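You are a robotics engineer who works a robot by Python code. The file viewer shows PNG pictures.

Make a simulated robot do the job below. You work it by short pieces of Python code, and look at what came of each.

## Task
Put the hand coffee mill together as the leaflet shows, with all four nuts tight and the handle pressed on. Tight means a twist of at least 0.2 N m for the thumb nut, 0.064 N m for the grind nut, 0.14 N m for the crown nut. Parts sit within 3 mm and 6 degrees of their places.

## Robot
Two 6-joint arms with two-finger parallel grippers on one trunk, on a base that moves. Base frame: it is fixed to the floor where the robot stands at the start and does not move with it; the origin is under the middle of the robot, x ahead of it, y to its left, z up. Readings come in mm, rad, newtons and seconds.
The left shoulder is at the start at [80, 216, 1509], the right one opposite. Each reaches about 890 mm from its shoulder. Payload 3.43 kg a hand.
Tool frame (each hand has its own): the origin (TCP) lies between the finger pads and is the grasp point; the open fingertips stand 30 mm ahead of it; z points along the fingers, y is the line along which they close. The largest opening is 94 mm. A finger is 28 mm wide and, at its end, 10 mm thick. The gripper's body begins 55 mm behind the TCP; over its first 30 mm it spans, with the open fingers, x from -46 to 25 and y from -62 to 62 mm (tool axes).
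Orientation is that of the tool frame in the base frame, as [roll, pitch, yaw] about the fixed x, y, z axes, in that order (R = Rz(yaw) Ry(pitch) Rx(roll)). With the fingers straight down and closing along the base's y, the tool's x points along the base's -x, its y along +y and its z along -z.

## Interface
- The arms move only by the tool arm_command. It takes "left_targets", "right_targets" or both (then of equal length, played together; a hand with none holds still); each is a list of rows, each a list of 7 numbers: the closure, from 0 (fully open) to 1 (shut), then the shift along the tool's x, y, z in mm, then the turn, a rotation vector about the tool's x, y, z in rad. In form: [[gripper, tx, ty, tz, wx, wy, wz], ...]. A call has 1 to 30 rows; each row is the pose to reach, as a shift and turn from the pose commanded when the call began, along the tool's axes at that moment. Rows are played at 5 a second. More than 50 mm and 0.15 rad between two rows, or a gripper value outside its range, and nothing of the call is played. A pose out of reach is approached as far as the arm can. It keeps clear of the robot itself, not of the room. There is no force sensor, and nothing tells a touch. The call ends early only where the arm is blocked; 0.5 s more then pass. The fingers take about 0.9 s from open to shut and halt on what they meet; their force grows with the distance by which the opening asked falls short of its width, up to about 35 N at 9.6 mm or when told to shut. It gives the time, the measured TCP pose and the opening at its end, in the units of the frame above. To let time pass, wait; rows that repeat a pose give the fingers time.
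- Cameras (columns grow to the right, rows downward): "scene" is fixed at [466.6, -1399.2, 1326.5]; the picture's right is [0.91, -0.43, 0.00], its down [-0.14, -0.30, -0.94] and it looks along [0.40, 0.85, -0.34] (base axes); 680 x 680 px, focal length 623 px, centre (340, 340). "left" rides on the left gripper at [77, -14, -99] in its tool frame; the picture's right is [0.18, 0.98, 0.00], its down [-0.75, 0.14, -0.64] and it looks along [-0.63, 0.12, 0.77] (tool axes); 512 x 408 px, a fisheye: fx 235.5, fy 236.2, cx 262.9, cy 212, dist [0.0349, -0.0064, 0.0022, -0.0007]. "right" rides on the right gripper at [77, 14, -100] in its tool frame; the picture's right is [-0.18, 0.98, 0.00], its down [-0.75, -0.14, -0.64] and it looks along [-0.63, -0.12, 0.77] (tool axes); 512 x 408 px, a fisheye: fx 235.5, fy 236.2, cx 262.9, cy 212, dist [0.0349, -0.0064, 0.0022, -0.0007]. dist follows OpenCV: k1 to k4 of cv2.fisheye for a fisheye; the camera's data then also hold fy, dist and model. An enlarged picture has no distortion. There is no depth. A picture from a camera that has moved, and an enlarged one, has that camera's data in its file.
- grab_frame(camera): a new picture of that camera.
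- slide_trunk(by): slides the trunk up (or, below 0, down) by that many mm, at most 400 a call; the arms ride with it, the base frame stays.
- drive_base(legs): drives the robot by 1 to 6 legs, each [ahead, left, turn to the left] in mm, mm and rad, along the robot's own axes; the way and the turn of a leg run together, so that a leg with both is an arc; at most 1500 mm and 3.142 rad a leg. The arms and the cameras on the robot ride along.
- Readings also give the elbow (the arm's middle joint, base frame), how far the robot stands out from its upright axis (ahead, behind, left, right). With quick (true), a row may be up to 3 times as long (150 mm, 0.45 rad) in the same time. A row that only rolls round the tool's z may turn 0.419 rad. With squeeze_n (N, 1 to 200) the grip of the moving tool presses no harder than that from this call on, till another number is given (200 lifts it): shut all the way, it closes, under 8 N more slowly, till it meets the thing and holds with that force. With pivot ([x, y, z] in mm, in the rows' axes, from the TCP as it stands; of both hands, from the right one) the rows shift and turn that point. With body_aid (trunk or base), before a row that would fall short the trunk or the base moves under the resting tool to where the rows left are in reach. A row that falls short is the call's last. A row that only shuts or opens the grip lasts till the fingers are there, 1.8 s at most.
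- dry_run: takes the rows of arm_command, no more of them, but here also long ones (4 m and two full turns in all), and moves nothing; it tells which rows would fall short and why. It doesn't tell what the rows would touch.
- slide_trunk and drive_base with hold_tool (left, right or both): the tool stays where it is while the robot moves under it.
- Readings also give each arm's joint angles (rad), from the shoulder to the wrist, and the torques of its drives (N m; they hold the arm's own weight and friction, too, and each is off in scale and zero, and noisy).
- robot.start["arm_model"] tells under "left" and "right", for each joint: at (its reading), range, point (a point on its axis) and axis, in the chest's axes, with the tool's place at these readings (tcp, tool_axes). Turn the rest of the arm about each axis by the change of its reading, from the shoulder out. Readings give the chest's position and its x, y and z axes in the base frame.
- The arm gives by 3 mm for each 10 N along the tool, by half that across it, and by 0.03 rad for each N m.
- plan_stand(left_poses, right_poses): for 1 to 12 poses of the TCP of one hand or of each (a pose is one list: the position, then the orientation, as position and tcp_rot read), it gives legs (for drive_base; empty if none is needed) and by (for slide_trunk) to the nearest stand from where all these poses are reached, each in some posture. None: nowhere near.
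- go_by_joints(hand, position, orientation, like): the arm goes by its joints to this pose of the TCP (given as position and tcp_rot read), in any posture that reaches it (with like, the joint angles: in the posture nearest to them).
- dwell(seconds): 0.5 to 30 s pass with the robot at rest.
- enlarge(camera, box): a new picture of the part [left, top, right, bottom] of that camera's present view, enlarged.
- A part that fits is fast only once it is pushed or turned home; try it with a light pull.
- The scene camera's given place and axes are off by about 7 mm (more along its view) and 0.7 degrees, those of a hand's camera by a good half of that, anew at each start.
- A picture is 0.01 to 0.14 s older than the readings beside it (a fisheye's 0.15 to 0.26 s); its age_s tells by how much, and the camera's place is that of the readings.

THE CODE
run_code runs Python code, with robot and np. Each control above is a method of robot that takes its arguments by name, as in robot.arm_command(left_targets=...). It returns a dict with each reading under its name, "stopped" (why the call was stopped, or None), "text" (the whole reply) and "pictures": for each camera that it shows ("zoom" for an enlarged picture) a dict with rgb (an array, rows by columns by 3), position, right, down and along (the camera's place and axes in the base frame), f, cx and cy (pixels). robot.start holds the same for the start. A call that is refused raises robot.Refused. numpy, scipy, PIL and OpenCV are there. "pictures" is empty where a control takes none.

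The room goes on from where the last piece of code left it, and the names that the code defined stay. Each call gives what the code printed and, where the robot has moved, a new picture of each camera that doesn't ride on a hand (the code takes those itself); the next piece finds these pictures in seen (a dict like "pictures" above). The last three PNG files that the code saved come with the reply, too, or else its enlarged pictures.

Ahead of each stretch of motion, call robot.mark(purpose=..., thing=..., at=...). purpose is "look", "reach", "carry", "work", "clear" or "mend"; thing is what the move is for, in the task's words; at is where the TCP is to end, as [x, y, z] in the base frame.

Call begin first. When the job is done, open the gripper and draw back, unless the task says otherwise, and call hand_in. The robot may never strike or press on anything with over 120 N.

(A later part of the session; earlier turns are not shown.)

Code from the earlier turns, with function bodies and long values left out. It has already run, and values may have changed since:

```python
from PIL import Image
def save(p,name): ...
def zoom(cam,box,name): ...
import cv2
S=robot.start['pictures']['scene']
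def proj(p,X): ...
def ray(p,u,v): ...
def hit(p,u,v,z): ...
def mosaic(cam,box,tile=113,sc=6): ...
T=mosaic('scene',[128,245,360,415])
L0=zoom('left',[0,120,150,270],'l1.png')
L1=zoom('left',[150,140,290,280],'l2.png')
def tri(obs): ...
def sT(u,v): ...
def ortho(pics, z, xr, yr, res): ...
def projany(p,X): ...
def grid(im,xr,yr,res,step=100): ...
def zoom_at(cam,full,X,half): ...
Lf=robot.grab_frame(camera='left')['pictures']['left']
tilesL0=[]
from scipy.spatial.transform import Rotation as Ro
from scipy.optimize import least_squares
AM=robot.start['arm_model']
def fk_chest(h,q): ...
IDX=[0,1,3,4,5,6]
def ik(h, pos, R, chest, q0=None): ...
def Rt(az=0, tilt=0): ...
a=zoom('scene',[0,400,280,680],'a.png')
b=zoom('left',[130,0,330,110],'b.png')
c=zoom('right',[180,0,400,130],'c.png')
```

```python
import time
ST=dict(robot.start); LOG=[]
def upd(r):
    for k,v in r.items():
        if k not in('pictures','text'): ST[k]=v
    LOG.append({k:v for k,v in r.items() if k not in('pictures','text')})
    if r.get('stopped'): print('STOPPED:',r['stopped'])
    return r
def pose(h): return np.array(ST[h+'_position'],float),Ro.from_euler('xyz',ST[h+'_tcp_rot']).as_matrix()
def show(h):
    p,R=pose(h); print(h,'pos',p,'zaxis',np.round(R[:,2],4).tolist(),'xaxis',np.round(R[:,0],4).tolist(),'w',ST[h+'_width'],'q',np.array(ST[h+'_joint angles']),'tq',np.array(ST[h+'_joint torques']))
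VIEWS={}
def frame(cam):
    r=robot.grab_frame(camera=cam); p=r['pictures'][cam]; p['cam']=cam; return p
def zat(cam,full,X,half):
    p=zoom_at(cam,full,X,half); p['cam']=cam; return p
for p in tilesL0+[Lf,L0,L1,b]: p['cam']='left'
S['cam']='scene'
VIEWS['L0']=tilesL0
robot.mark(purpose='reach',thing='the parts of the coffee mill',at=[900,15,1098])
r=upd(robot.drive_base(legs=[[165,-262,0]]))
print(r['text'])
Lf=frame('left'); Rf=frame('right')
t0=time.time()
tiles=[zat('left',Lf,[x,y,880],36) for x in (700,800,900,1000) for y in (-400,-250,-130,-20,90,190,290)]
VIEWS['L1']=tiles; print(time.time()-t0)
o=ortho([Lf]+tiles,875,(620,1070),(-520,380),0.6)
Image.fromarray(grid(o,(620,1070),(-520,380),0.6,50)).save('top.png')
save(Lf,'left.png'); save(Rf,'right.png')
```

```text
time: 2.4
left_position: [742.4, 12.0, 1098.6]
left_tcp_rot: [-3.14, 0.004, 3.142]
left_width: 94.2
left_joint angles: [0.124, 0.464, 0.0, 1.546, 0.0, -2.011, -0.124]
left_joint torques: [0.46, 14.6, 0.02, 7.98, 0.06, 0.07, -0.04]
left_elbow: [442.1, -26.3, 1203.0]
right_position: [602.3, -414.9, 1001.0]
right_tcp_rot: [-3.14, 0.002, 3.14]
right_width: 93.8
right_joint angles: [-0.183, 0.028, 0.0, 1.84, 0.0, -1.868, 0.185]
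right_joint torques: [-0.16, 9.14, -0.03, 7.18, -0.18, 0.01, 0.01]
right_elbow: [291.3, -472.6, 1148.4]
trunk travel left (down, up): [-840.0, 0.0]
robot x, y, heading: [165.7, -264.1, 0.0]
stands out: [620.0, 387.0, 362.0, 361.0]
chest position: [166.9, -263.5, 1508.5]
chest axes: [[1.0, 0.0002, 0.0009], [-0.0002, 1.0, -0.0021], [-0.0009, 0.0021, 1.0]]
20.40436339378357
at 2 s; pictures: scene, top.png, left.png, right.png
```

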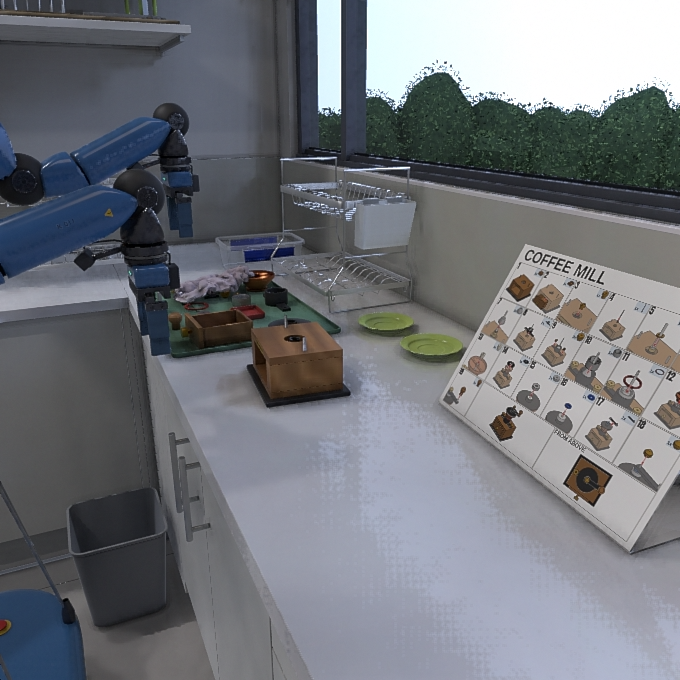

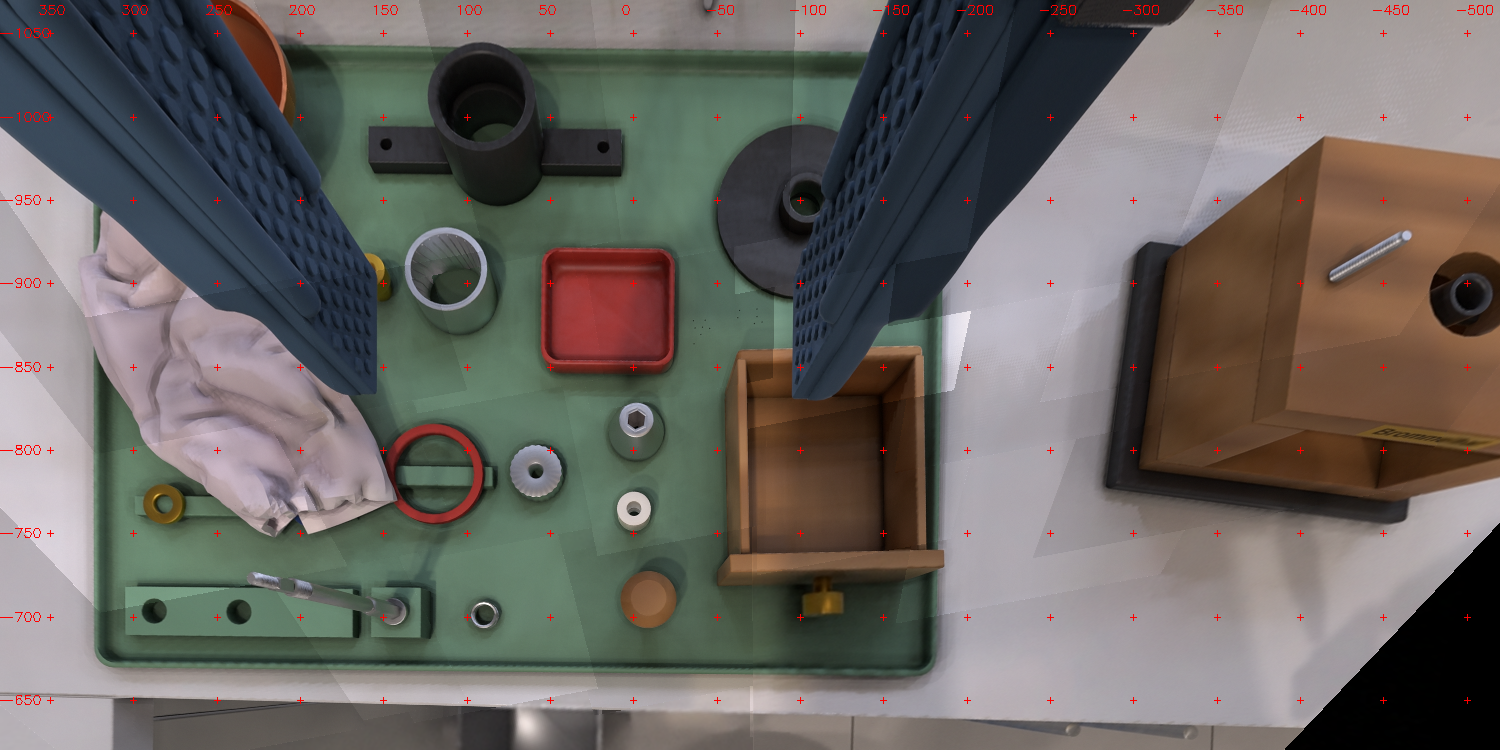

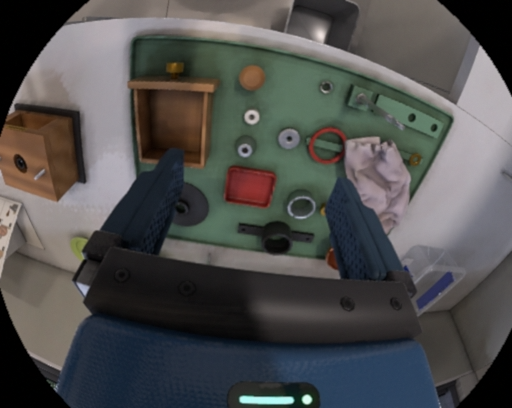

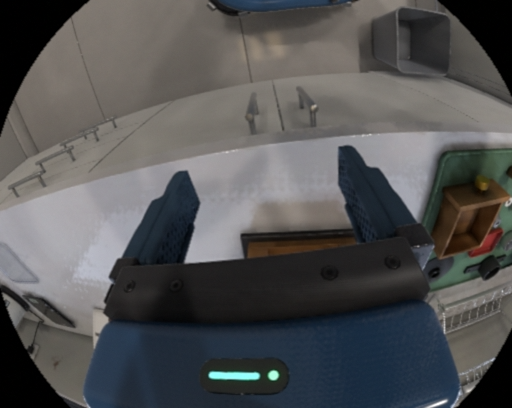

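```python
VIEWS['R1']=[zat('right',Rf,X,30) for X in ([760,-110,890],[700,-10,890],[800,0,890],[700,120,890],[780,-300,870],[780,-400,880],[980,85,890])]
Ss=mosaic('scene',[128,245,360,415]); 
robot.mark(purpose='reach',thing='the parts of the coffee mill',at=[902,12,1098])
r=upd(robot.drive_base(legs=[[160,0,0]]))
print(r['text'])
Lf=frame('left'); Rf=frame('right')
tiles=[zat('left',Lf,[x,y,880],36) for x in (700,800,900,1000) for y in (-400,-250,-130,-20,90,190,290)]
VIEWS['L2']=tiles
o=ortho([Lf]+tiles,875,(620,1070),(-520,380),0.6)
Image.fromarray(grid(o,(620,1070),(-520,380),0.6,50)).save('top.png')
save(Lf,'left.png'); save(Rf,'right.png')
```

```text
time: 4.4
left_position: [910.5, 7.9, 1096.9]
left_tcp_rot: [-3.141, 0.001, 3.139]
left_width: 94.2
left_joint angles: [0.124, 0.466, 0.0, 1.546, 0.0, -2.011, -0.124]
left_joint torques: [0.39, 14.43, 0.47, 7.69, -0.07, -0.05, -0.04]
left_elbow: [609.4, -27.7, 1200.6]
right_position: [769.1, -418.3, 998.2]
right_tcp_rot: [-3.14, -0.002, 3.138]
right_width: 93.8
right_joint angles: [-0.183, 0.028, 0.0, 1.838, 0.0, -1.868, 0.185]
right_joint torques: [-0.26, 9.07, 0.19, 6.94, -0.03, -0.04, -0.05]
right_elbow: [455.8, -475.1, 1148.8]
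trunk travel left (down, up): [-840.0, 0.0]
robot x, y, heading: [330.2, -265.9, -0.006]
stands out: [623.0, 371.0, 362.0, 360.0]
chest position: [334.7, -267.4, 1508.4]
chest axes: [[1.0, -0.0033, -0.0021], [0.0033, 1.0, -0.0002], [0.0021, 0.0001, 1.0]]
at 4 s; pictures: scene, top.png, left.png, right.png
```

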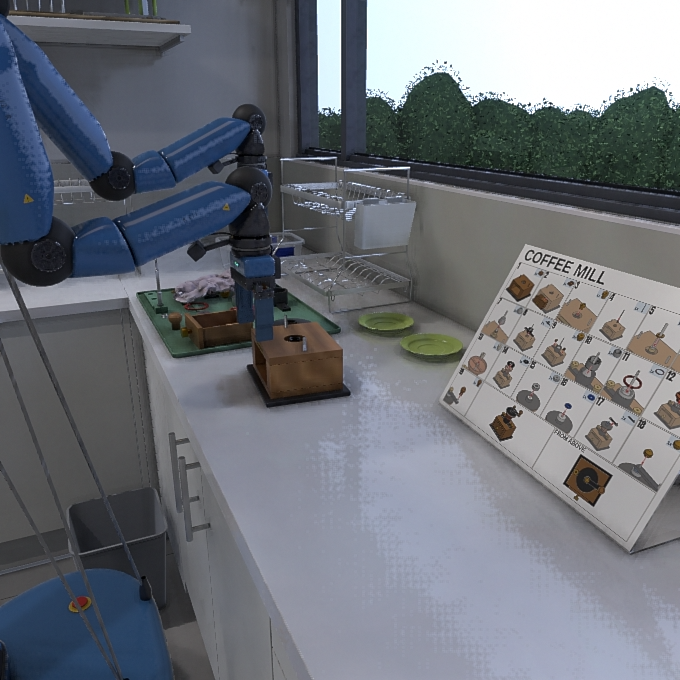

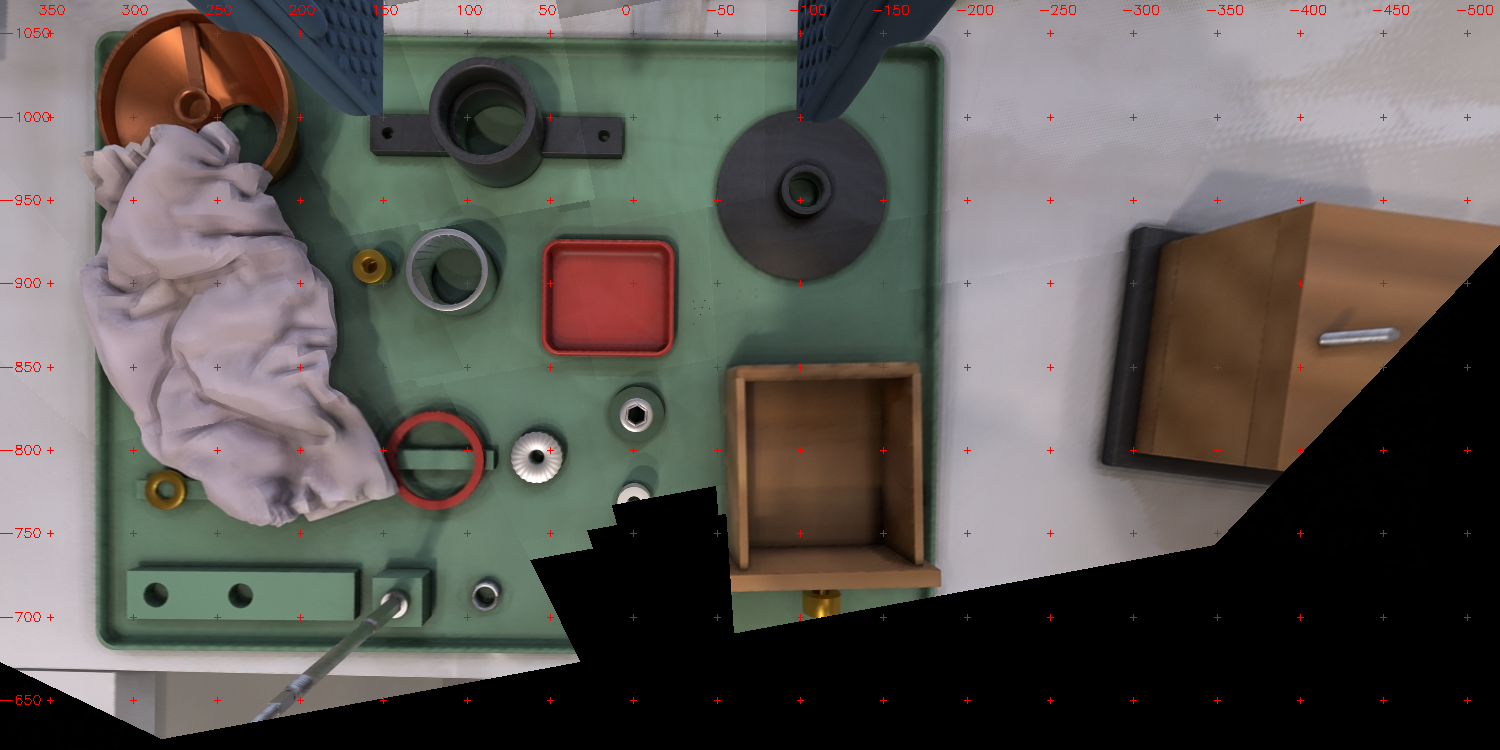

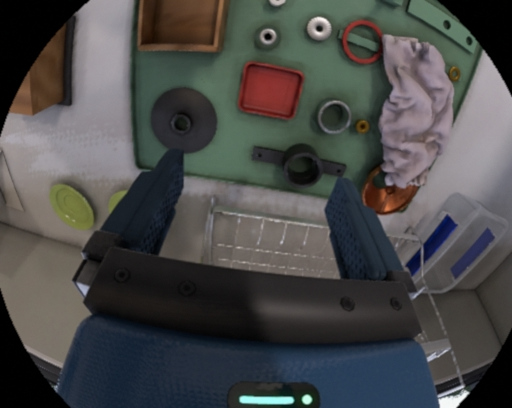

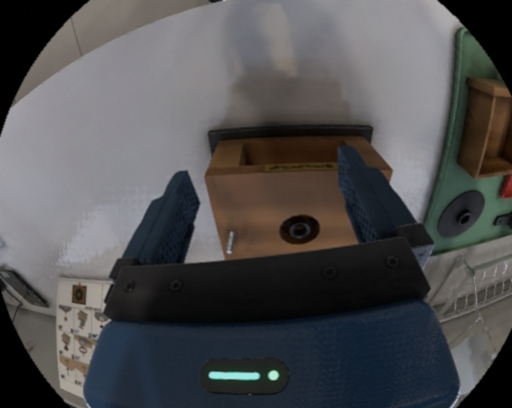

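```python
lz=robot.enlarge(camera='right',box=[45,310,130,400])['pictures']['zoom']
Image.fromarray(lz['rgb'][::-1,::-1]).resize((1024,1024),Image.BICUBIC).save('a.png')
mz=robot.enlarge(camera='right',box=[200,100,400,280])['pictures']['zoom']; save(mz,'b.png')
mz2=robot.enlarge(camera='right',box=[260,190,340,270])['pictures']['zoom']; save(mz2,'c.png')
print(mz2['f'],mz2['cx'],mz2['cy'])
```

```text
1433.9 17.5 139.7
at 4 s; pictures: a.png, b.png, c.png
```

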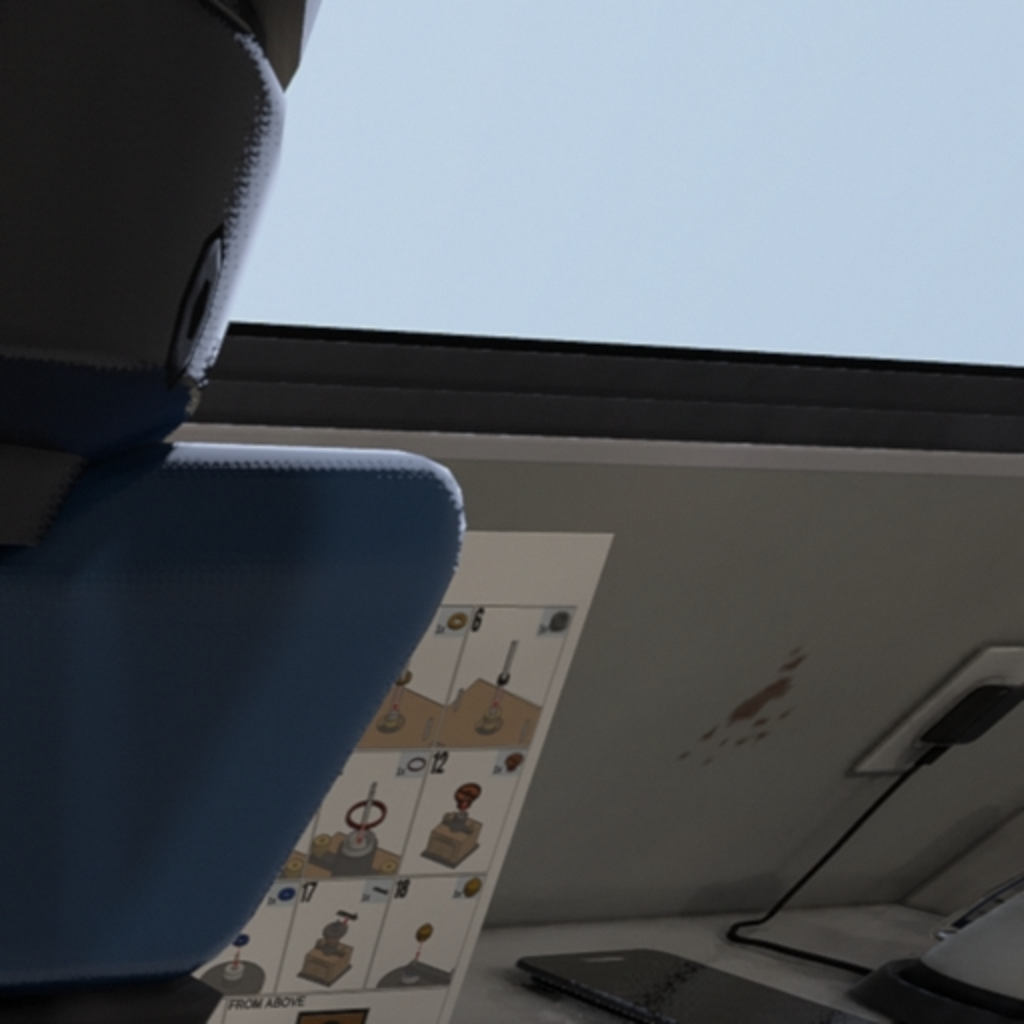

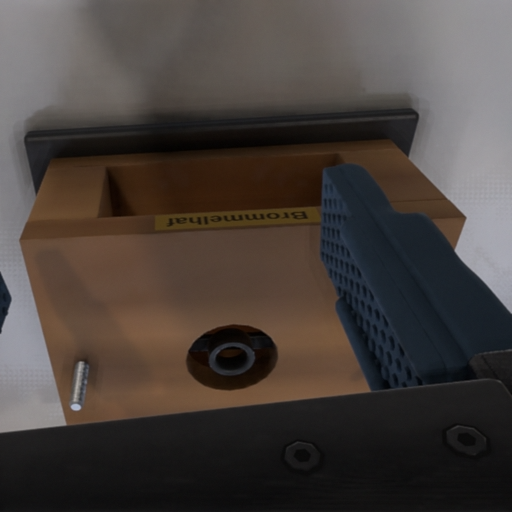

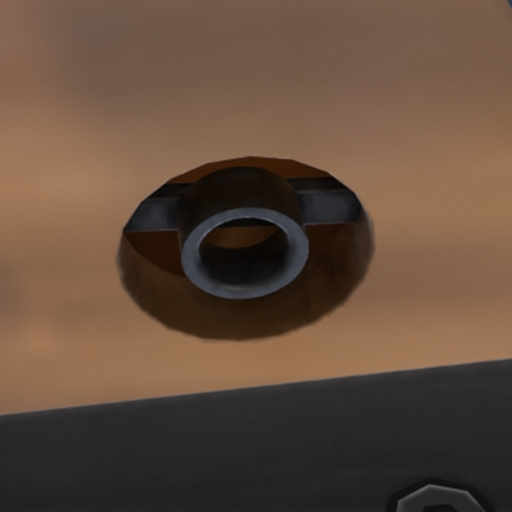

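```python
def toolpt(h,x):
    p,R=pose(h); return p+np.atleast_2d(x)@R.T
def sheet(ims,name,cols=2,size=None):
    if size: ims=[cv2.resize(i,(size,size),interpolation=cv2.INTER_CUBIC) for i in ims]
    h=max(i.shape[0] for i in ims); w=max(i.shape[1] for i in ims); rows=(len(ims)+cols-1)//cols
    out=np.zeros((rows*h,cols*w,3),np.uint8)
    for k,i in enumerate(ims): out[k//cols*h:k//cols*h+i.shape[0],k%cols*w:k%cols*w+i.shape[1]]=i
    Image.fromarray(out).save(name)
def bright(im,g=0.6): return (255*(im/255.)**g).astype(np.uint8)
FT={}; ims=[]
for h,F in (('left',Lf),('right',Rf)):
    for s in (-1,1):
        w=ST[h+'_width']/2
        p=zat(h,F,toolpt(h,[0,s*(w+3),22])[0],36); p['tool']=pose(h); p['w']=w; FT[h,s]=p
        im=bright(p['rgb']).copy()
        for X in ([14,s*w,30],[-14,s*w,30],[14,s*(w+10),30],[-14,s*(w+10),30]):
            u=projany(p,toolpt(h,X))[0]; cv2.drawMarker(im,(int(u[0]),int(u[1])),(255,0,0),cv2.MARKER_CROSS,10,1)
        ims.append(im)
sheet(ims,'a.png',2)
```

```text
at 4 s; pictures: a.png
```

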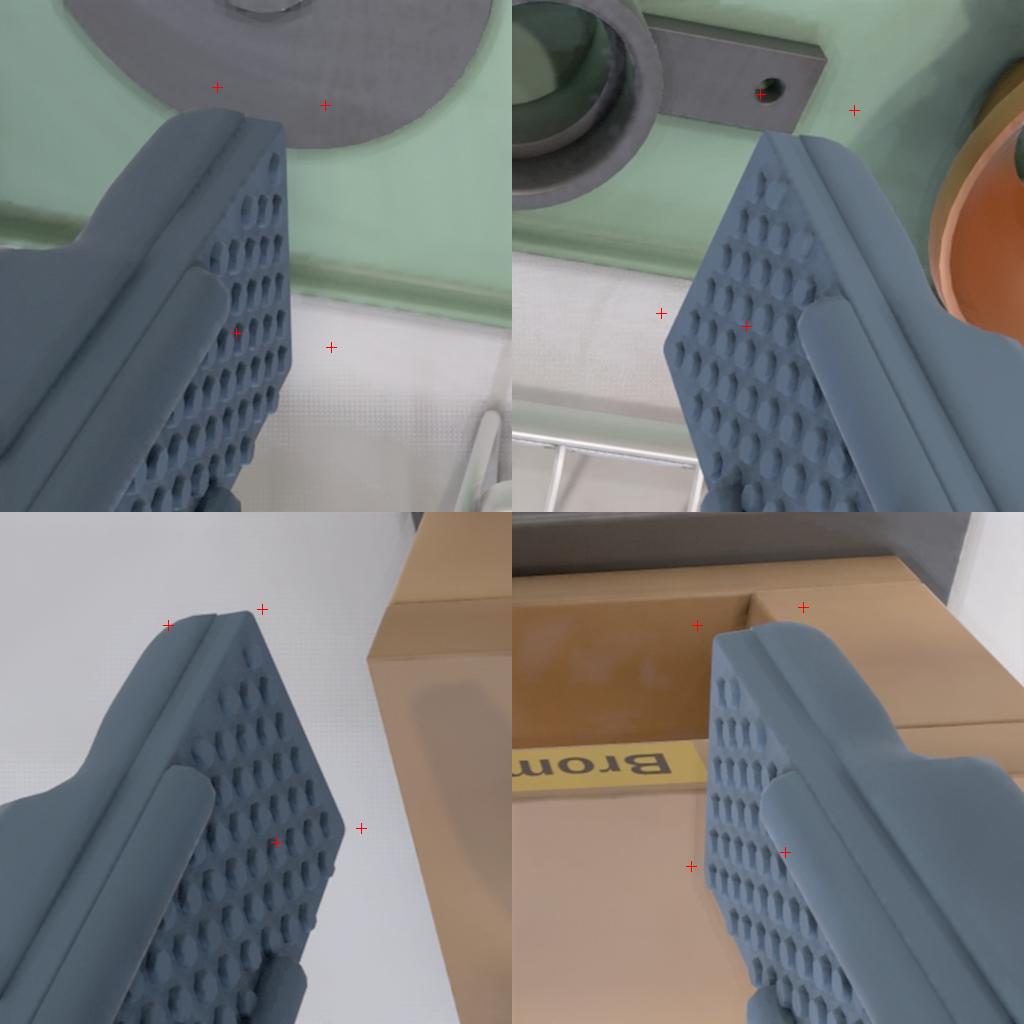

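```python
from scipy.ndimage import map_coordinates, gaussian_filter
CAL={c:np.zeros(6) for c in ('left','right','scene')}
def cor(p,c=None,extra=None):
    # corrected copy of a picture's camera data
    c=CAL[p['cam']] if c is None else c
    A=np.stack([p['right'],p['down'],p['along']],1); U,_,Vt=np.linalg.svd(A); A=U@Vt
    pos=p['position']+A@c[:3]; A=A@Ro.from_rotvec(c[3:]).as_matrix()
    if extra is not None:
        Re,te=extra; pos=Re@pos+te; A=Re@A
    q=dict(p); q.update(position=pos,right=A[:,0],down=A[:,1],along=A[:,2]); return q
TS=dict(S); TS.update(rgb=T,f=S['f']*6,cx=(340-128)*6,cy=(340-245)*6,cam='scene'); VIEWS['S0']=[TS]
def best(pics,X,marg=0):
    sc=[]
    for p in pics:
        u=projany(p,X)[0]; h,w=p['rgb'].shape[:2]
        d=X-p['position']; k=p['f']/max(1e-6,(d@p['along']))
        m=min(u[0],w-u[0],u[1],h-u[1])/abs(k); sc.append(m if m<marg else marg+k)
    i=int(np.argmax(sc)); return (pics[i] if sc[i]>2 else None)
def patch(p,X,half,res,ax=None):
    e1,e2=(np.array([0,-1.,0]),np.array([-1.,0,0])) if ax is None else ax
    g=np.arange(-half,half+1e-6,res); U,V=np.meshgrid(g,g)
    P=np.array(X,float)+U[...,None]*e1+V[...,None]*e2
    uv=projany(p,P.reshape(-1,3)).reshape(len(g),len(g),2).astype(np.float32)
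    return cv2.remap(p['rgb'],uv[...,0]-.5,uv[...,1]-.5,cv2.INTER_CUBIC,borderMode=cv2.BORDER_REPLICATE),e1,e2
def fitcircle(p,X,r,search=6,rtol=0.08,arc=None,ax=None,N=300):
    half=r*(1+rtol)+search+2; res=2*half/N
    im,e1,e2=patch(p,X,half,res,ax); f=gaussian_filter(np.sqrt(im.astype(float)),(1.2,1.2,0))
    gy,gx=np.gradient(f,axis=(0,1)); c0=half/res
    th=np.linspace(0,2*np.pi,72,endpoint=False) if arc is None else np.radians(np.linspace(arc[0],arc[1],50))
    cs,sn=np.cos(th),np.sin(th); n=im.shape[0]
    def score(cx,cy,rr):
        xs=np.clip(np.rint(cx[...,None]+rr*cs).astype(int),0,n-1); ys=np.clip(np.rint(cy[...,None]+rr*sn).astype(int),0,n-1)
        g=np.linalg.norm(gx[ys,xs]*cs[:,None]+gy[ys,xs]*sn[:,None],axis=-1); t=np.linalg.norm(-gx[ys,xs]*sn[:,None]+gy[ys,xs]*cs[:,None],axis=-1)
        return np.sqrt(np.maximum(g-t,0)).mean(-1)
    g=np.arange(-search/res,search/res+.1,1.5); CX,CY=np.meshgrid(c0+g,c0+g); bs=(-1,)
    for rr in np.arange(r*(1-rtol)/res,r*(1+rtol)/res+.01,1.):
        s=score(CX,CY,rr); i=np.unravel_index(s.argmax(),s.shape)
        if s[i]>bs[0]: bs=(s[i],CX[i],CY[i],rr)
    _,cx,cy,rr=bs
    for it in range(2):
        d=np.arange(-3,3.01,.25); xs=cx+(rr+d[:,None])*cs; ys=cy+(rr+d[:,None])*sn
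        G=np.sqrt(sum((map_coordinates(gx[...,k],[ys,xs],order=1)*cs+map_coordinates(gy[...,k],[ys,xs],order=1)*sn)**2 for k in range(3)))
        i=G.argmax(0); ok=(i>0)&(i<len(d)-1); w=np.sqrt(np.minimum(G.max(0),np.median(G.max(0))*1.5)); ex=xs[i,np.arange(len(th))]; ey=ys[i,np.arange(len(th))]
        if ok.sum()>8:
            s=least_squares(lambda v:(w*(np.hypot(ex-v[0],ey-v[1])-(v[2] if rtol>0 else rr))/w.mean())[ok],[cx,cy,rr],loss='soft_l1',f_scale=.4); cx,cy=s.x[:2]; rr=s.x[2] if rtol>0 else rr
    C=np.array(X,float)+(cx-c0)*res*e1+(cy-c0)*res*e2
    v=bright(im,.75).copy()
    for t in np.linspace(0,2*np.pi,36,endpoint=False): cv2.circle(v,(int(round(cx+rr*np.cos(t))),int(round(cy+rr*np.sin(t)))),1,(0,255,255),-1)
    return C,rr*res,v
def label(v,t):
    v=v.copy(); cv2.putText(v,t,(3,14),0,.45,(255,255,0),1); return v
CIR=dict(gasket=([790,117,872],28),ring=([900,104,890],22.5),housing=([987,80,897],29),lid=([948,-100,866],50),white=([762,0,886],9.5),washer=([770,281,872],12),hole1=([705,287,875],7),hole2=([705,237,875],7),earL=([984,146,868],3.5),earR=([982,17,868],3.5),cone=([815,-2,887],9))
offs={'L0':[-8,0,0],'L1':[-2,0,0],'L2':[6,0,0]}
ims=[];CO=[]
for n,(X,r_) in CIR.items():
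    for vn in ('L0','L1','L2'):
        Xg=np.array(X,float)+offs[vn]; p=best(VIEWS[vn],Xg,r_+6)
        if p is None: ims.append(np.zeros((200,200,3),np.uint8)); continue
        C,rr,v=fitcircle(p,Xg,r_,7,.1); CO.append((n,vn,p,C,rr)); ims.append(label(cv2.resize(v,(200,200)),f'{n} {vn} {rr:.1f}'))
sheet(ims,'a.png',6)
```

```text
at 4 s; pictures: a.png
```

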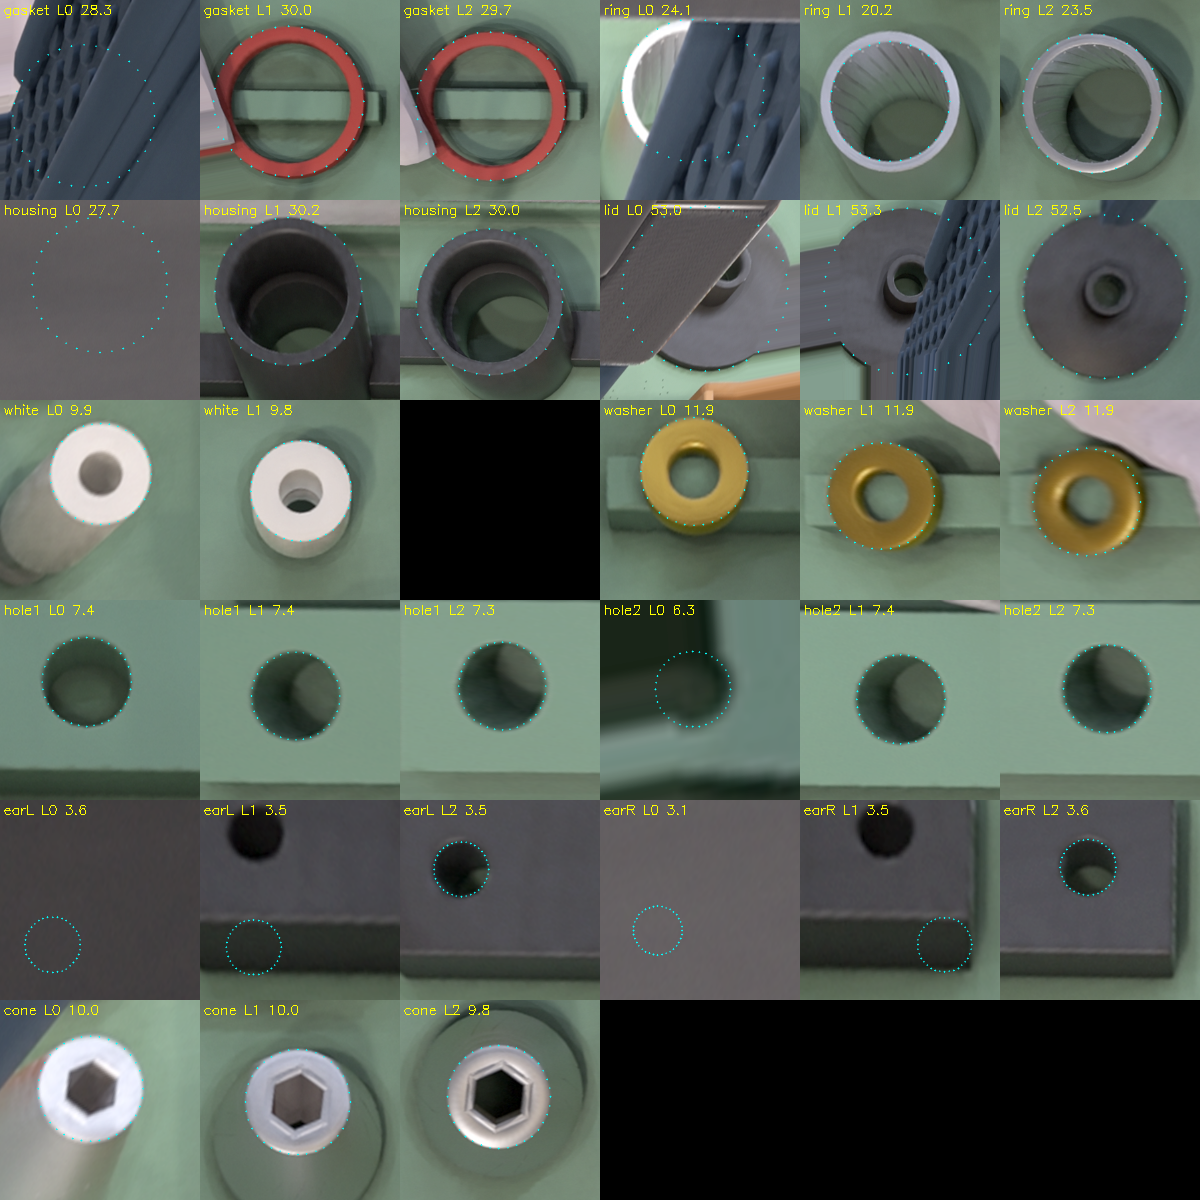

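```python
good={('gasket','L1'),('gasket','L2'),('ring','L2'),('housing','L1'),('housing','L2'),('lid','L2'),('white','L0'),('white','L1'),('washer','L0'),('washer','L1'),('washer','L2'),('hole1','L0'),('hole1','L1'),('hole1','L2'),('hole2','L1'),('hole2','L2'),('earL','L2'),('earR','L2'),('cone','L0'),('cone','L1'),('cone','L2')}
OBS=[]  # (name, view, picture, u, v, radius/distance ratio or None)
def addc(n,vn,p,C,rr=None):
    u=projany(p,C)[0]; OBS.append(dict(n=n,v=vn,p={k:v for k,v in p.items() if k!='rgb'},u=u,rr=None if rr is None else rr/np.linalg.norm(C-p['position'])))
def addp(n,vn,p,u,v): OBS.append(dict(n=n,v=vn,p={k:v for k,v in p.items() if k!='rgb'},u=np.array([u,v],float),rr=None))
for n,vn,p,C,rr in CO:
    if (n,vn) in good: addc(n,vn,p,C,rr)
ims=[]
def tryc(n,vn,X,r_,search=5,rtol=.08,p=None,arc=None,add=True):
    X=np.array(X,float); p=best(VIEWS[vn],X,r_+4) if p is None else p
    C,rr,v=fitcircle(p,X,r_,search,rtol,arc); ims.append(label(cv2.resize(v,(240,240)),f'{n} {vn} {rr:.1f}'))
    if add: addc(n,vn,p,C,rr if rtol>0 else None)
    return C,rr
tryc('ring','L1',[897,104,890],24,4,.04)
tryc('earL','L1',[991,147,868],3.5,3); tryc('earR','L1',[991,16,868],3.5,3)
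VIEWS['R2']=[zat('right',Rf,X,hh) for X,hh in (([847,-394,946],40),([790,-470,946],34),([790,-310,930],34),([842,-456,960],34),([770,-470,870],34),([770,-300,870],34),([790,-390,930],40),([950,-100,870],30),([760,-110,890],30))]
tryc('mhole','R2',hit(mz2,246,248,946),19.5,3); tryc('boss','R2',hit(mz2,245,253,944),9.5,3)
tryc('lid','R2',[955,-100,866],52,12,.08)
for n,u,v,z,r_ in (('gasket',412,366,880,29.5),('ring',680,308,895,24),('housing',890,268,905,30),('hole1',136,293,880,7.3),('hole2',156,323,880,7.3),('mhole',1001,561,946,19.5),('boss',1001,559,946,9.5)):
    addp(n,'S0',TS,u,v)
    ims.append(label(cv2.drawMarker(cv2.resize(T[v-40:v+40,u-80:u+80],(240,120),interpolation=cv2.INTER_CUBIC),(120,60),(0,255,255),0,8),n))
sheet(ims,'a.png',5)
sheet([bright(p['rgb'],.7) for p in VIEWS['R2'][1:7]],'b.png',3)
```

```text
at 4 s; pictures: a.png, b.png
```

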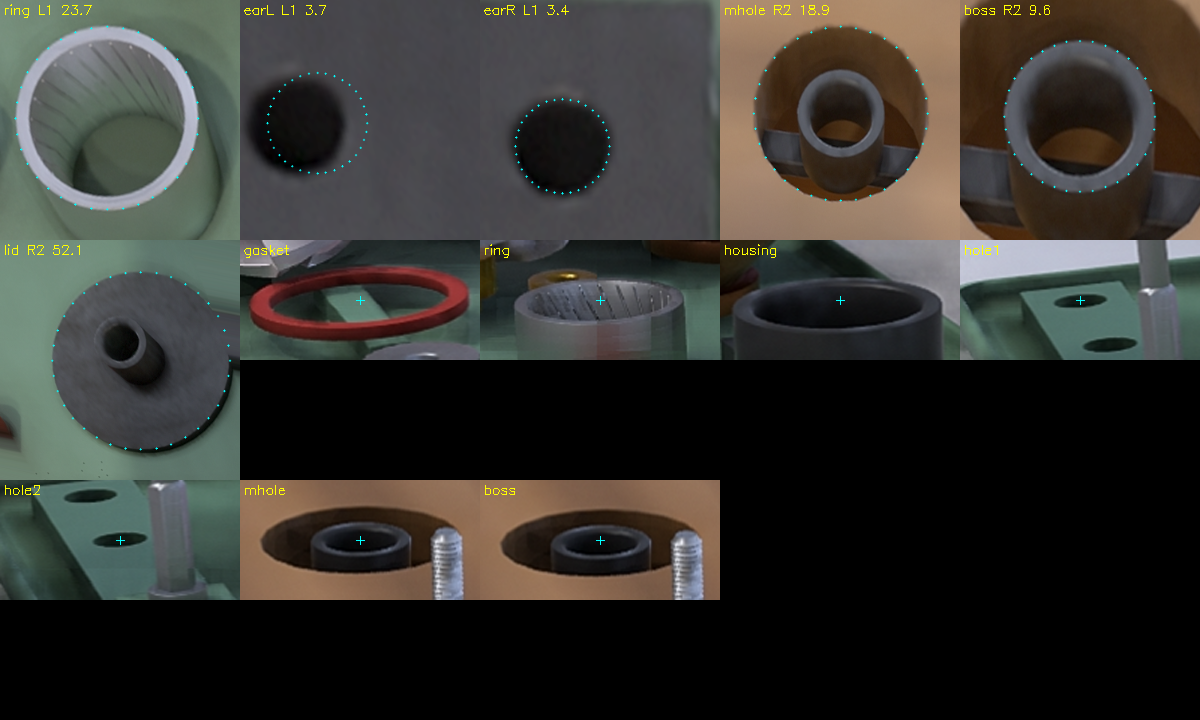

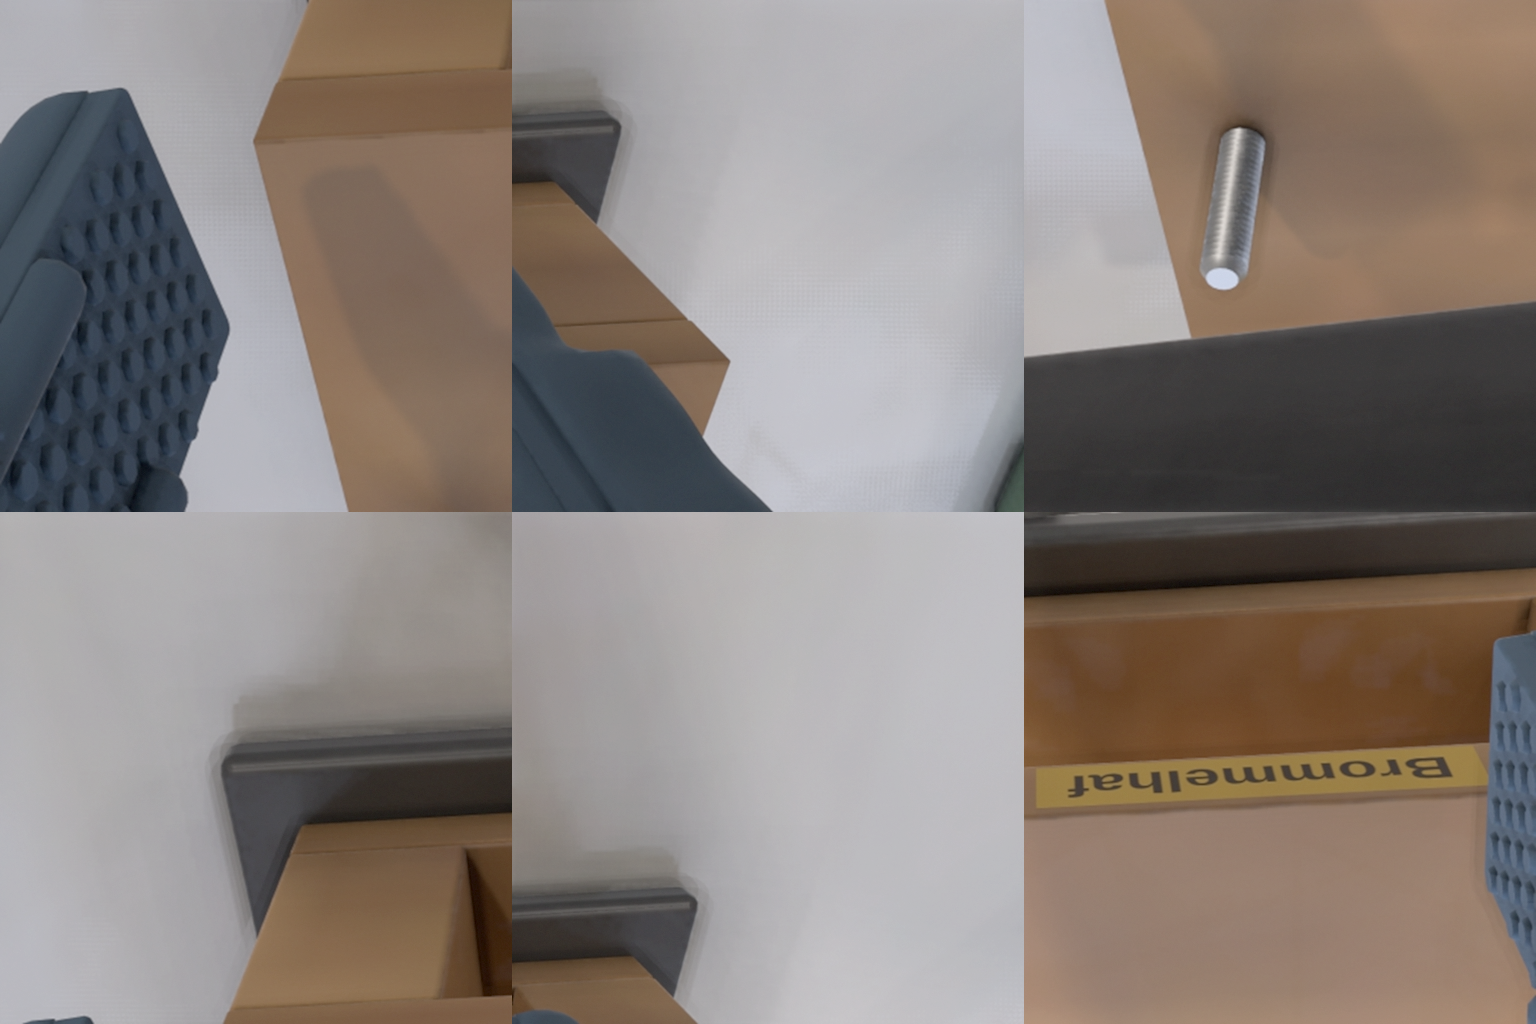

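```python
OBS=[o for o in OBS if not(o['n']=='earL' and o['v']=='L1')]
R2=VIEWS['R2']
for n,i,u,v in (('mFR',1,254,141),('mFL',2,218,361),('bFR',4,303,313),('bFL',5,124,445),('stud2',3,198,279)): addp(n,'R2',R2[i],u,v)
for n,u,v in (('mFR',849,679),('mFL',739,502),('mBR',1289,625),('mBL',1134,462),('bFR',860,922),('stud2',1059,554),('stud1',946,421.5)): addp(n,'S0',TS,u,v)
for vn,n,u,v in (('L1','mFL',1287,425),('L1','mBL',1324,137),('L1','bFL',1141,467),('L1','stud1',1406,235),('L1','boss',1470,293),('L2','mBL',1315,203),('L2','bFL',1139,453),('L2','stud1',1396,334)):
    X=np.array([1070-.6*v,380-.6*u,875]); addc(n,vn,VIEWS[vn][0],X)
FOBS=[('left',-1,1,283,123),('left',-1,-1,291,368),('left',1,1,254,132),('left',1,-1,153,348),('right',-1,1,248,100),('right',-1,-1,345,316),('right',1,1,203,124),('right',1,-1,194,368)]
STAND={'L0':0,'L1':1,'R1':1}
PT={}
from scipy.sparse import lil_matrix
def bundle(verbose=True,sp=.4,sr=.0012):
    names=sorted({o['n'] for o in OBS}); names=[n for n in names if len({o['v'] for o in OBS if o['n']==n})>1]
    obs=[o for o in OBS if o['n'] in names]; views=sorted({o['v'] for o in obs if o['p']['cam']!='scene'})
    stands=sorted(set(STAND.values())); cams=['left','right','scene']
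    for n in names:
        if n not in PT: PT[n]=tri([(cor(o['p']),*o['u']) for o in obs if o['n']==n])[0]
    rn=sorted({o['n'] for o in obs if o['rr'] is not None})
    iV=21; iS=iV+6*len(views); iP=iS+3*len(stands); iR=iP+3*len(names)
    x0=np.zeros(iR+len(rn)); x0[:18]=np.concatenate([CAL[c] for c in cams]); x0[iP:iR]=np.concatenate([PT[n] for n in names])
    for k,n in enumerate(rn): o=[o for o in obs if o['n']==n and o['rr']][0]; x0[iR+k]=o['rr']*np.linalg.norm(PT[n]-o['p']['position'])
    for o in obs:
        p=o['p']; A=np.stack([p['right'],p['down'],p['along']],1); U,_,Vt=np.linalg.svd(A); o['A']=U@Vt
        d=np.array([(o['u'][0]-p['cx'])/p['f'],(o['u'][1]-p['cy'])/p['f'],1.]); d/=np.linalg.norm(d); o['d']=d
        e1=np.cross(d,[0,1,0]); e1/=np.linalg.norm(e1); o['E']=np.stack([e1,np.cross(d,e1)])
    A=np.array([o['A'] for o in obs]); P0=np.array([o['p']['position'] for o in obs]); E=np.array([o['E'] for o in obs])
    ci=np.array([cams.index(o['p']['cam']) for o in obs]); vi=np.array([views.index(o['v']) if o['v'] in views else -1 for o in obs]); si=np.array([stands.index(STAND[o['v']]) if o['v'] in STAND else -1 for o in obs]); pi=np.array([names.index(o['n']) for o in obs])
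    sg=np.array([o.get('s',.0004 if o['p']['cam']=='scene' else .0012) for o in obs]); ri=np.array([k for k,o in enumerate(obs) if o['rr']],int); rj=np.array([rn.index(obs[k]['n']) for k in ri],int); rv=np.array([obs[k]['rr'] for k in ri])
    def res(x,full=False):
        c=x[:18].reshape(3,6); V=np.vstack([x[iV:iS].reshape(-1,6),np.zeros(6)]); Sx=np.vstack([x[iS:iP].reshape(-1,3),np.zeros(3)]); X=x[iP:iR].reshape(-1,3)
        pos=P0+np.einsum('nij,nj->ni',A,c[ci,:3])+V[vi,:3]; Am=Ro.from_rotvec(V[vi,3:]).as_matrix()@A@Ro.from_rotvec(c[ci,3:]).as_matrix()
        Rs=Ro.from_rotvec(np.outer(Sx[si,2],[0,0,1])).as_matrix(); c0=np.array([300,-200,0.]); pos=np.einsum('nij,nj->ni',Rs,pos-c0)+c0+np.c_[Sx[si,:2],np.zeros(len(si))]; Am=Rs@Am
        d=np.einsum('nji,nj->ni',Am,X[pi]-pos); dist=np.linalg.norm(d,axis=1); e=np.einsum('nij,nj->ni',E,d/dist[:,None])
        if full: return e*dist[:,None]
        out=[(e/sg[:,None]).ravel(),(x[iR:][rj]/dist[ri]-rv)/.0012]
        for h,s,sx,u,v in FOBS:
            p=FT[h,s]; q=cor(p,c[cams.index(h)]); tp,tR=p['tool']; Xf=tp+tR@np.array([sx*(13.6+x[18]),s*(p['w']+.5+x[19]),29.6+x[20]])
            out.append((projany(q,Xf)[0]-[u,v])/3.)
        out+=[(c/np.array([[2.5]*3+[.005]*3]*2+[[5,5,8]+[.008]*3])).ravel(),x[18:21]/np.array([.5,.7,.5]),(V[:-1]/np.array([sp]*3+[sr]*3)).ravel(),(Sx[:-1]/np.array([8,8,.008])).ravel()]
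        return np.concatenate(out)
    xs=np.ones(len(x0)); xs[[3,4,5,9,10,11,15,16,17]]=.003; xs[iV:iS]=np.tile([1,1,1,.003,.003,.003],len(views)); xs[iS:iP]=np.tile([1,1,.003],len(stands))
    s=least_squares(res,x0,x_scale=xs,loss='soft_l1',f_scale=2,max_nfev=40); x=s.x
    sd=np.sqrt(np.diag(np.linalg.pinv((s.jac*xs).T@(s.jac*xs))))*xs
    for k,cn in enumerate(cams): CAL[cn]=x[6*k:6*k+6].copy(); print(cn,x[6*k:6*k+3],x[6*k+3:6*k+6]*1000,'sd',sd[6*k:6*k+3],sd[6*k+3:6*k+6]*1000)
    print('finger',x[18:21],'stands',x[iS:iP]*np.tile([1,1,1000],len(stands)),'cost',s.cost,len(s.fun)-len(x))
    global VOFF,SOFF
    VOFF={v:x[iV+6*k:iV+6*k+6] for k,v in enumerate(views)}; SOFF={st:x[iS+3*k:iS+3*k+3] for k,st in enumerate(stands)}
    e=res(x,True)
    for k,n in enumerate(names):
        PT[n]=x[iP+3*k:iP+3*k+3].copy()
        if verbose: print(n,PT[n],'sd',sd[iP+3*k:iP+3*k+3],('r %.2f'%x[iR+rn.index(n)] if n in rn else ''),' '.join(f"{o['v']}:{np.linalg.norm(e[j]):.1f}" for j,o in enumerate(obs) if o['n']==n))
bundle()
```

```text
left [ 1.21 -1.82  2.94] [ 7.56  4.19 -7.65] sd [0.45 0.57 1.51] [2.97 2.64 1.65]
right [ 0.5  -0.65  0.21] [ -1.6   -0.67 -14.74] sd [0.73 0.72 1.51] [4.03 4.22 2.44]
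scene [1.31 1.17 9.38] [-8.23  3.46  2.12] sd [2.78 3.12 5.41] [2.66 2.1  4.04]
finger [ 0.27  0.85 -0.17] stands [ 2.27  2.48 -0.71  5.27 -1.41 -0.35] cost 39.27974234180556 74
bFL [ 798.11 -312.59  863.03] sd [1.11 0.75 1.79]  R2:0.1 L1:0.5 L2:0.3
bFR [ 779.33 -469.68  863.09] sd [1.09 0.85 1.82]  R2:0.1 S0:0.3
boss [ 852.56 -398.27  937.85] sd [1.2  0.61 1.63] r 9.96 R2:0.2 S0:0.4 L1:0.9
cone [819.46  -1.49 874.44] sd [1.12 0.69 2.11] r 10.15 L0:0.0 L1:0.1 L2:0.1
earR [990.26  20.1  863.54] sd [1.89 0.87 2.78] r 3.52 L2:0.0 L1:0.1
gasket [790.13 122.25 864.46] sd [1.19 0.98 2.08] r 30.14 L1:0.3 L2:0.1 S0:0.3
hole1 [705.27 294.18 862.25] sd [1.4  1.69 2.42] r 7.58 L0:0.1 L1:0.1 L2:0.1 S0:0.2
hole2 [705.16 242.25 862.04] sd [1.34 1.52 2.37] r 7.60 L1:0.0 L2:0.0 S0:0.1
housing [990.27  86.17 891.64] sd [1.55 1.04 2.07] r 30.09 L1:0.2 L2:0.1 S0:0.4
lid [ 957.55 -103.58  856.06] sd [1.45 0.86 2.38] r 53.50 L2:0.0 R2:0.0
mBL [ 926.66 -327.31  937.04] sd [1.25 0.93 1.67]  S0:0.2 L1:0.4 L2:0.5
mFL [ 796.11 -313.66  938.8 ] sd [1.04 0.69 1.58]  R2:0.2 S0:1.0 L1:5.9
mFR [ 779.1  -469.56  937.56] sd [1.02 0.72 1.63]  R2:0.1 S0:0.2
mhole [ 852.36 -398.38  937.68] sd [1.23 0.61 1.65] r 19.86 R2:0.0 S0:0.1
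ring [903.79 110.17 878.68] sd [1.31 1.03 2.05] r 24.08 L2:0.0 L1:0.1 S0:0.3
stud1 [ 860.65 -332.31  961.68] sd [1.12 0.93 1.59]  S0:0.3 L1:0.4 L2:0.3
stud2 [ 844.75 -463.58  961.96] sd [1.21 0.7  1.58]  R2:0.1 S0:0.3
washer [770.48 287.15 864.3 ] sd [1.39 1.7  2.39] r 12.03 L0:0.1 L1:0.1 L2:0.0
white [766.78  -0.42 875.5 ] sd [1.18 0.8  2.47] r 10.02 L0:0.0 L1:0.0
at 4 s; pictures: none, as the robot has not moved
```

```python
OBS=[o for o in OBS if not(o['n']=='mFL' and o['v']=='L1')]
bundle(False)
def corv(p,vn):
    q=cor(p)
    if vn in VOFF:
        V=VOFF[vn]; Rv=Ro.from_rotvec(V[3:]).as_matrix(); q['position']=q['position']+V[:3]
        for k in('right','down','along'): q[k]=Rv@q[k]
    if vn in STAND:
        s=SOFF[STAND[vn]]; Rs=Ro.from_euler('z',s[2]).as_matrix(); c0=np.array([300,-200,0.])
        q['position']=Rs@(q['position']-c0)+c0+[s[0],s[1],0]
        for k in('right','down','along'): q[k]=Rs@q[k]
    return q
def sweep(vs,xr,yr,zs,res,win=11):
    pics=[[corv(p,vn) for p in VIEWS[vn]] for vn in vs]; cost=[]; ors=[]
    for z in zs:
        o=[ortho(ps,z,xr,yr,res) for ps in pics]; g=[cv2.GaussianBlur(i.mean(-1).astype(np.float32),(0,0),.8) for i in o]
        g=[i-cv2.GaussianBlur(i,(0,0),5) for i in g]; bl=lambda a:cv2.GaussianBlur(a,(0,0),win/2.5)
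        n=bl(g[0]*g[1])/np.sqrt((bl(g[0]**2)+1)*(bl(g[1]**2)+1)); cost.append(n); ors.append(o[0])
    cost=np.array(cost); i=cost.argmax(0); ors=np.array(ors)
    return np.array(zs)[i],cost.max(0),np.take_along_axis(ors,i[None,...,None],0)[0]
VIEWS['L2c']=VIEWS['L2']
xr,yr=(730,1030),(130,340)
VIEWS_sub={'L1':[p for p in VIEWS['L1'] if True]}
Zm,Cm,Om=sweep(['L2','L1'],xr,yr,np.arange(854,935,2.),1.0)
import matplotlib
```

```text
left [ 1.26 -1.94  2.9 ] [ 6.79  3.83 -7.37] sd [0.45 0.57 1.52] [2.94 2.6  1.64]
right [ 0.29 -0.27  0.13] [  0.73   0.41 -13.18] sd [0.73 0.71 1.51] [3.94 4.22 2.42]
scene [2.41 1.89 7.56] [-8.27  3.12  1.38] sd [2.81 3.13 5.33] [2.63 2.08 4.05]
finger [ 0.27  0.88 -0.16] stands [ 1.18  3.41 -0.41  4.64 -1.48 -0.24] cost 13.793266340310577 72
Traceback (most recent call last):
  File "code19", line 26, in <module>
    import matplotlib
ModuleNotFoundError: No module named 'matplotlib'
at 4 s; pictures: none, as the robot has not moved
```

```python
col=cv2.applyColorMap(np.uint8((Zm-854)/80*255),cv2.COLORMAP_JET)[...,::-1].copy(); col[Cm<.55]=0
up=lambda i:cv2.resize(i,None,fx=3,fy=3,interpolation=cv2.INTER_NEAREST)
c3=up(col)
for i in range(10,Zm.shape[0],20):
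    for j in range(10,Zm.shape[1],20):
        if Cm[i,j]>.55: cv2.putText(c3,str(int(Zm[i,j])),(j*3-14,i*3+4),0,.42,(0,0,0) if Zm[i,j]>870 else (255,255,255),1)
sheet([grid(c3,xr,yr,1/3,50),grid(ortho([corv(p,'L2') for p in VIEWS['L2']],890,xr,yr,1/3),xr,yr,1/3,50)],'a.png')
Image.fromarray(cv2.resize(bright(T[100:380,240:800],.8),None,fx=2.4,fy=2.4,interpolation=cv2.INTER_CUBIC)).save('b.png')
```

```text
at 4 s; pictures: a.png, b.png
```

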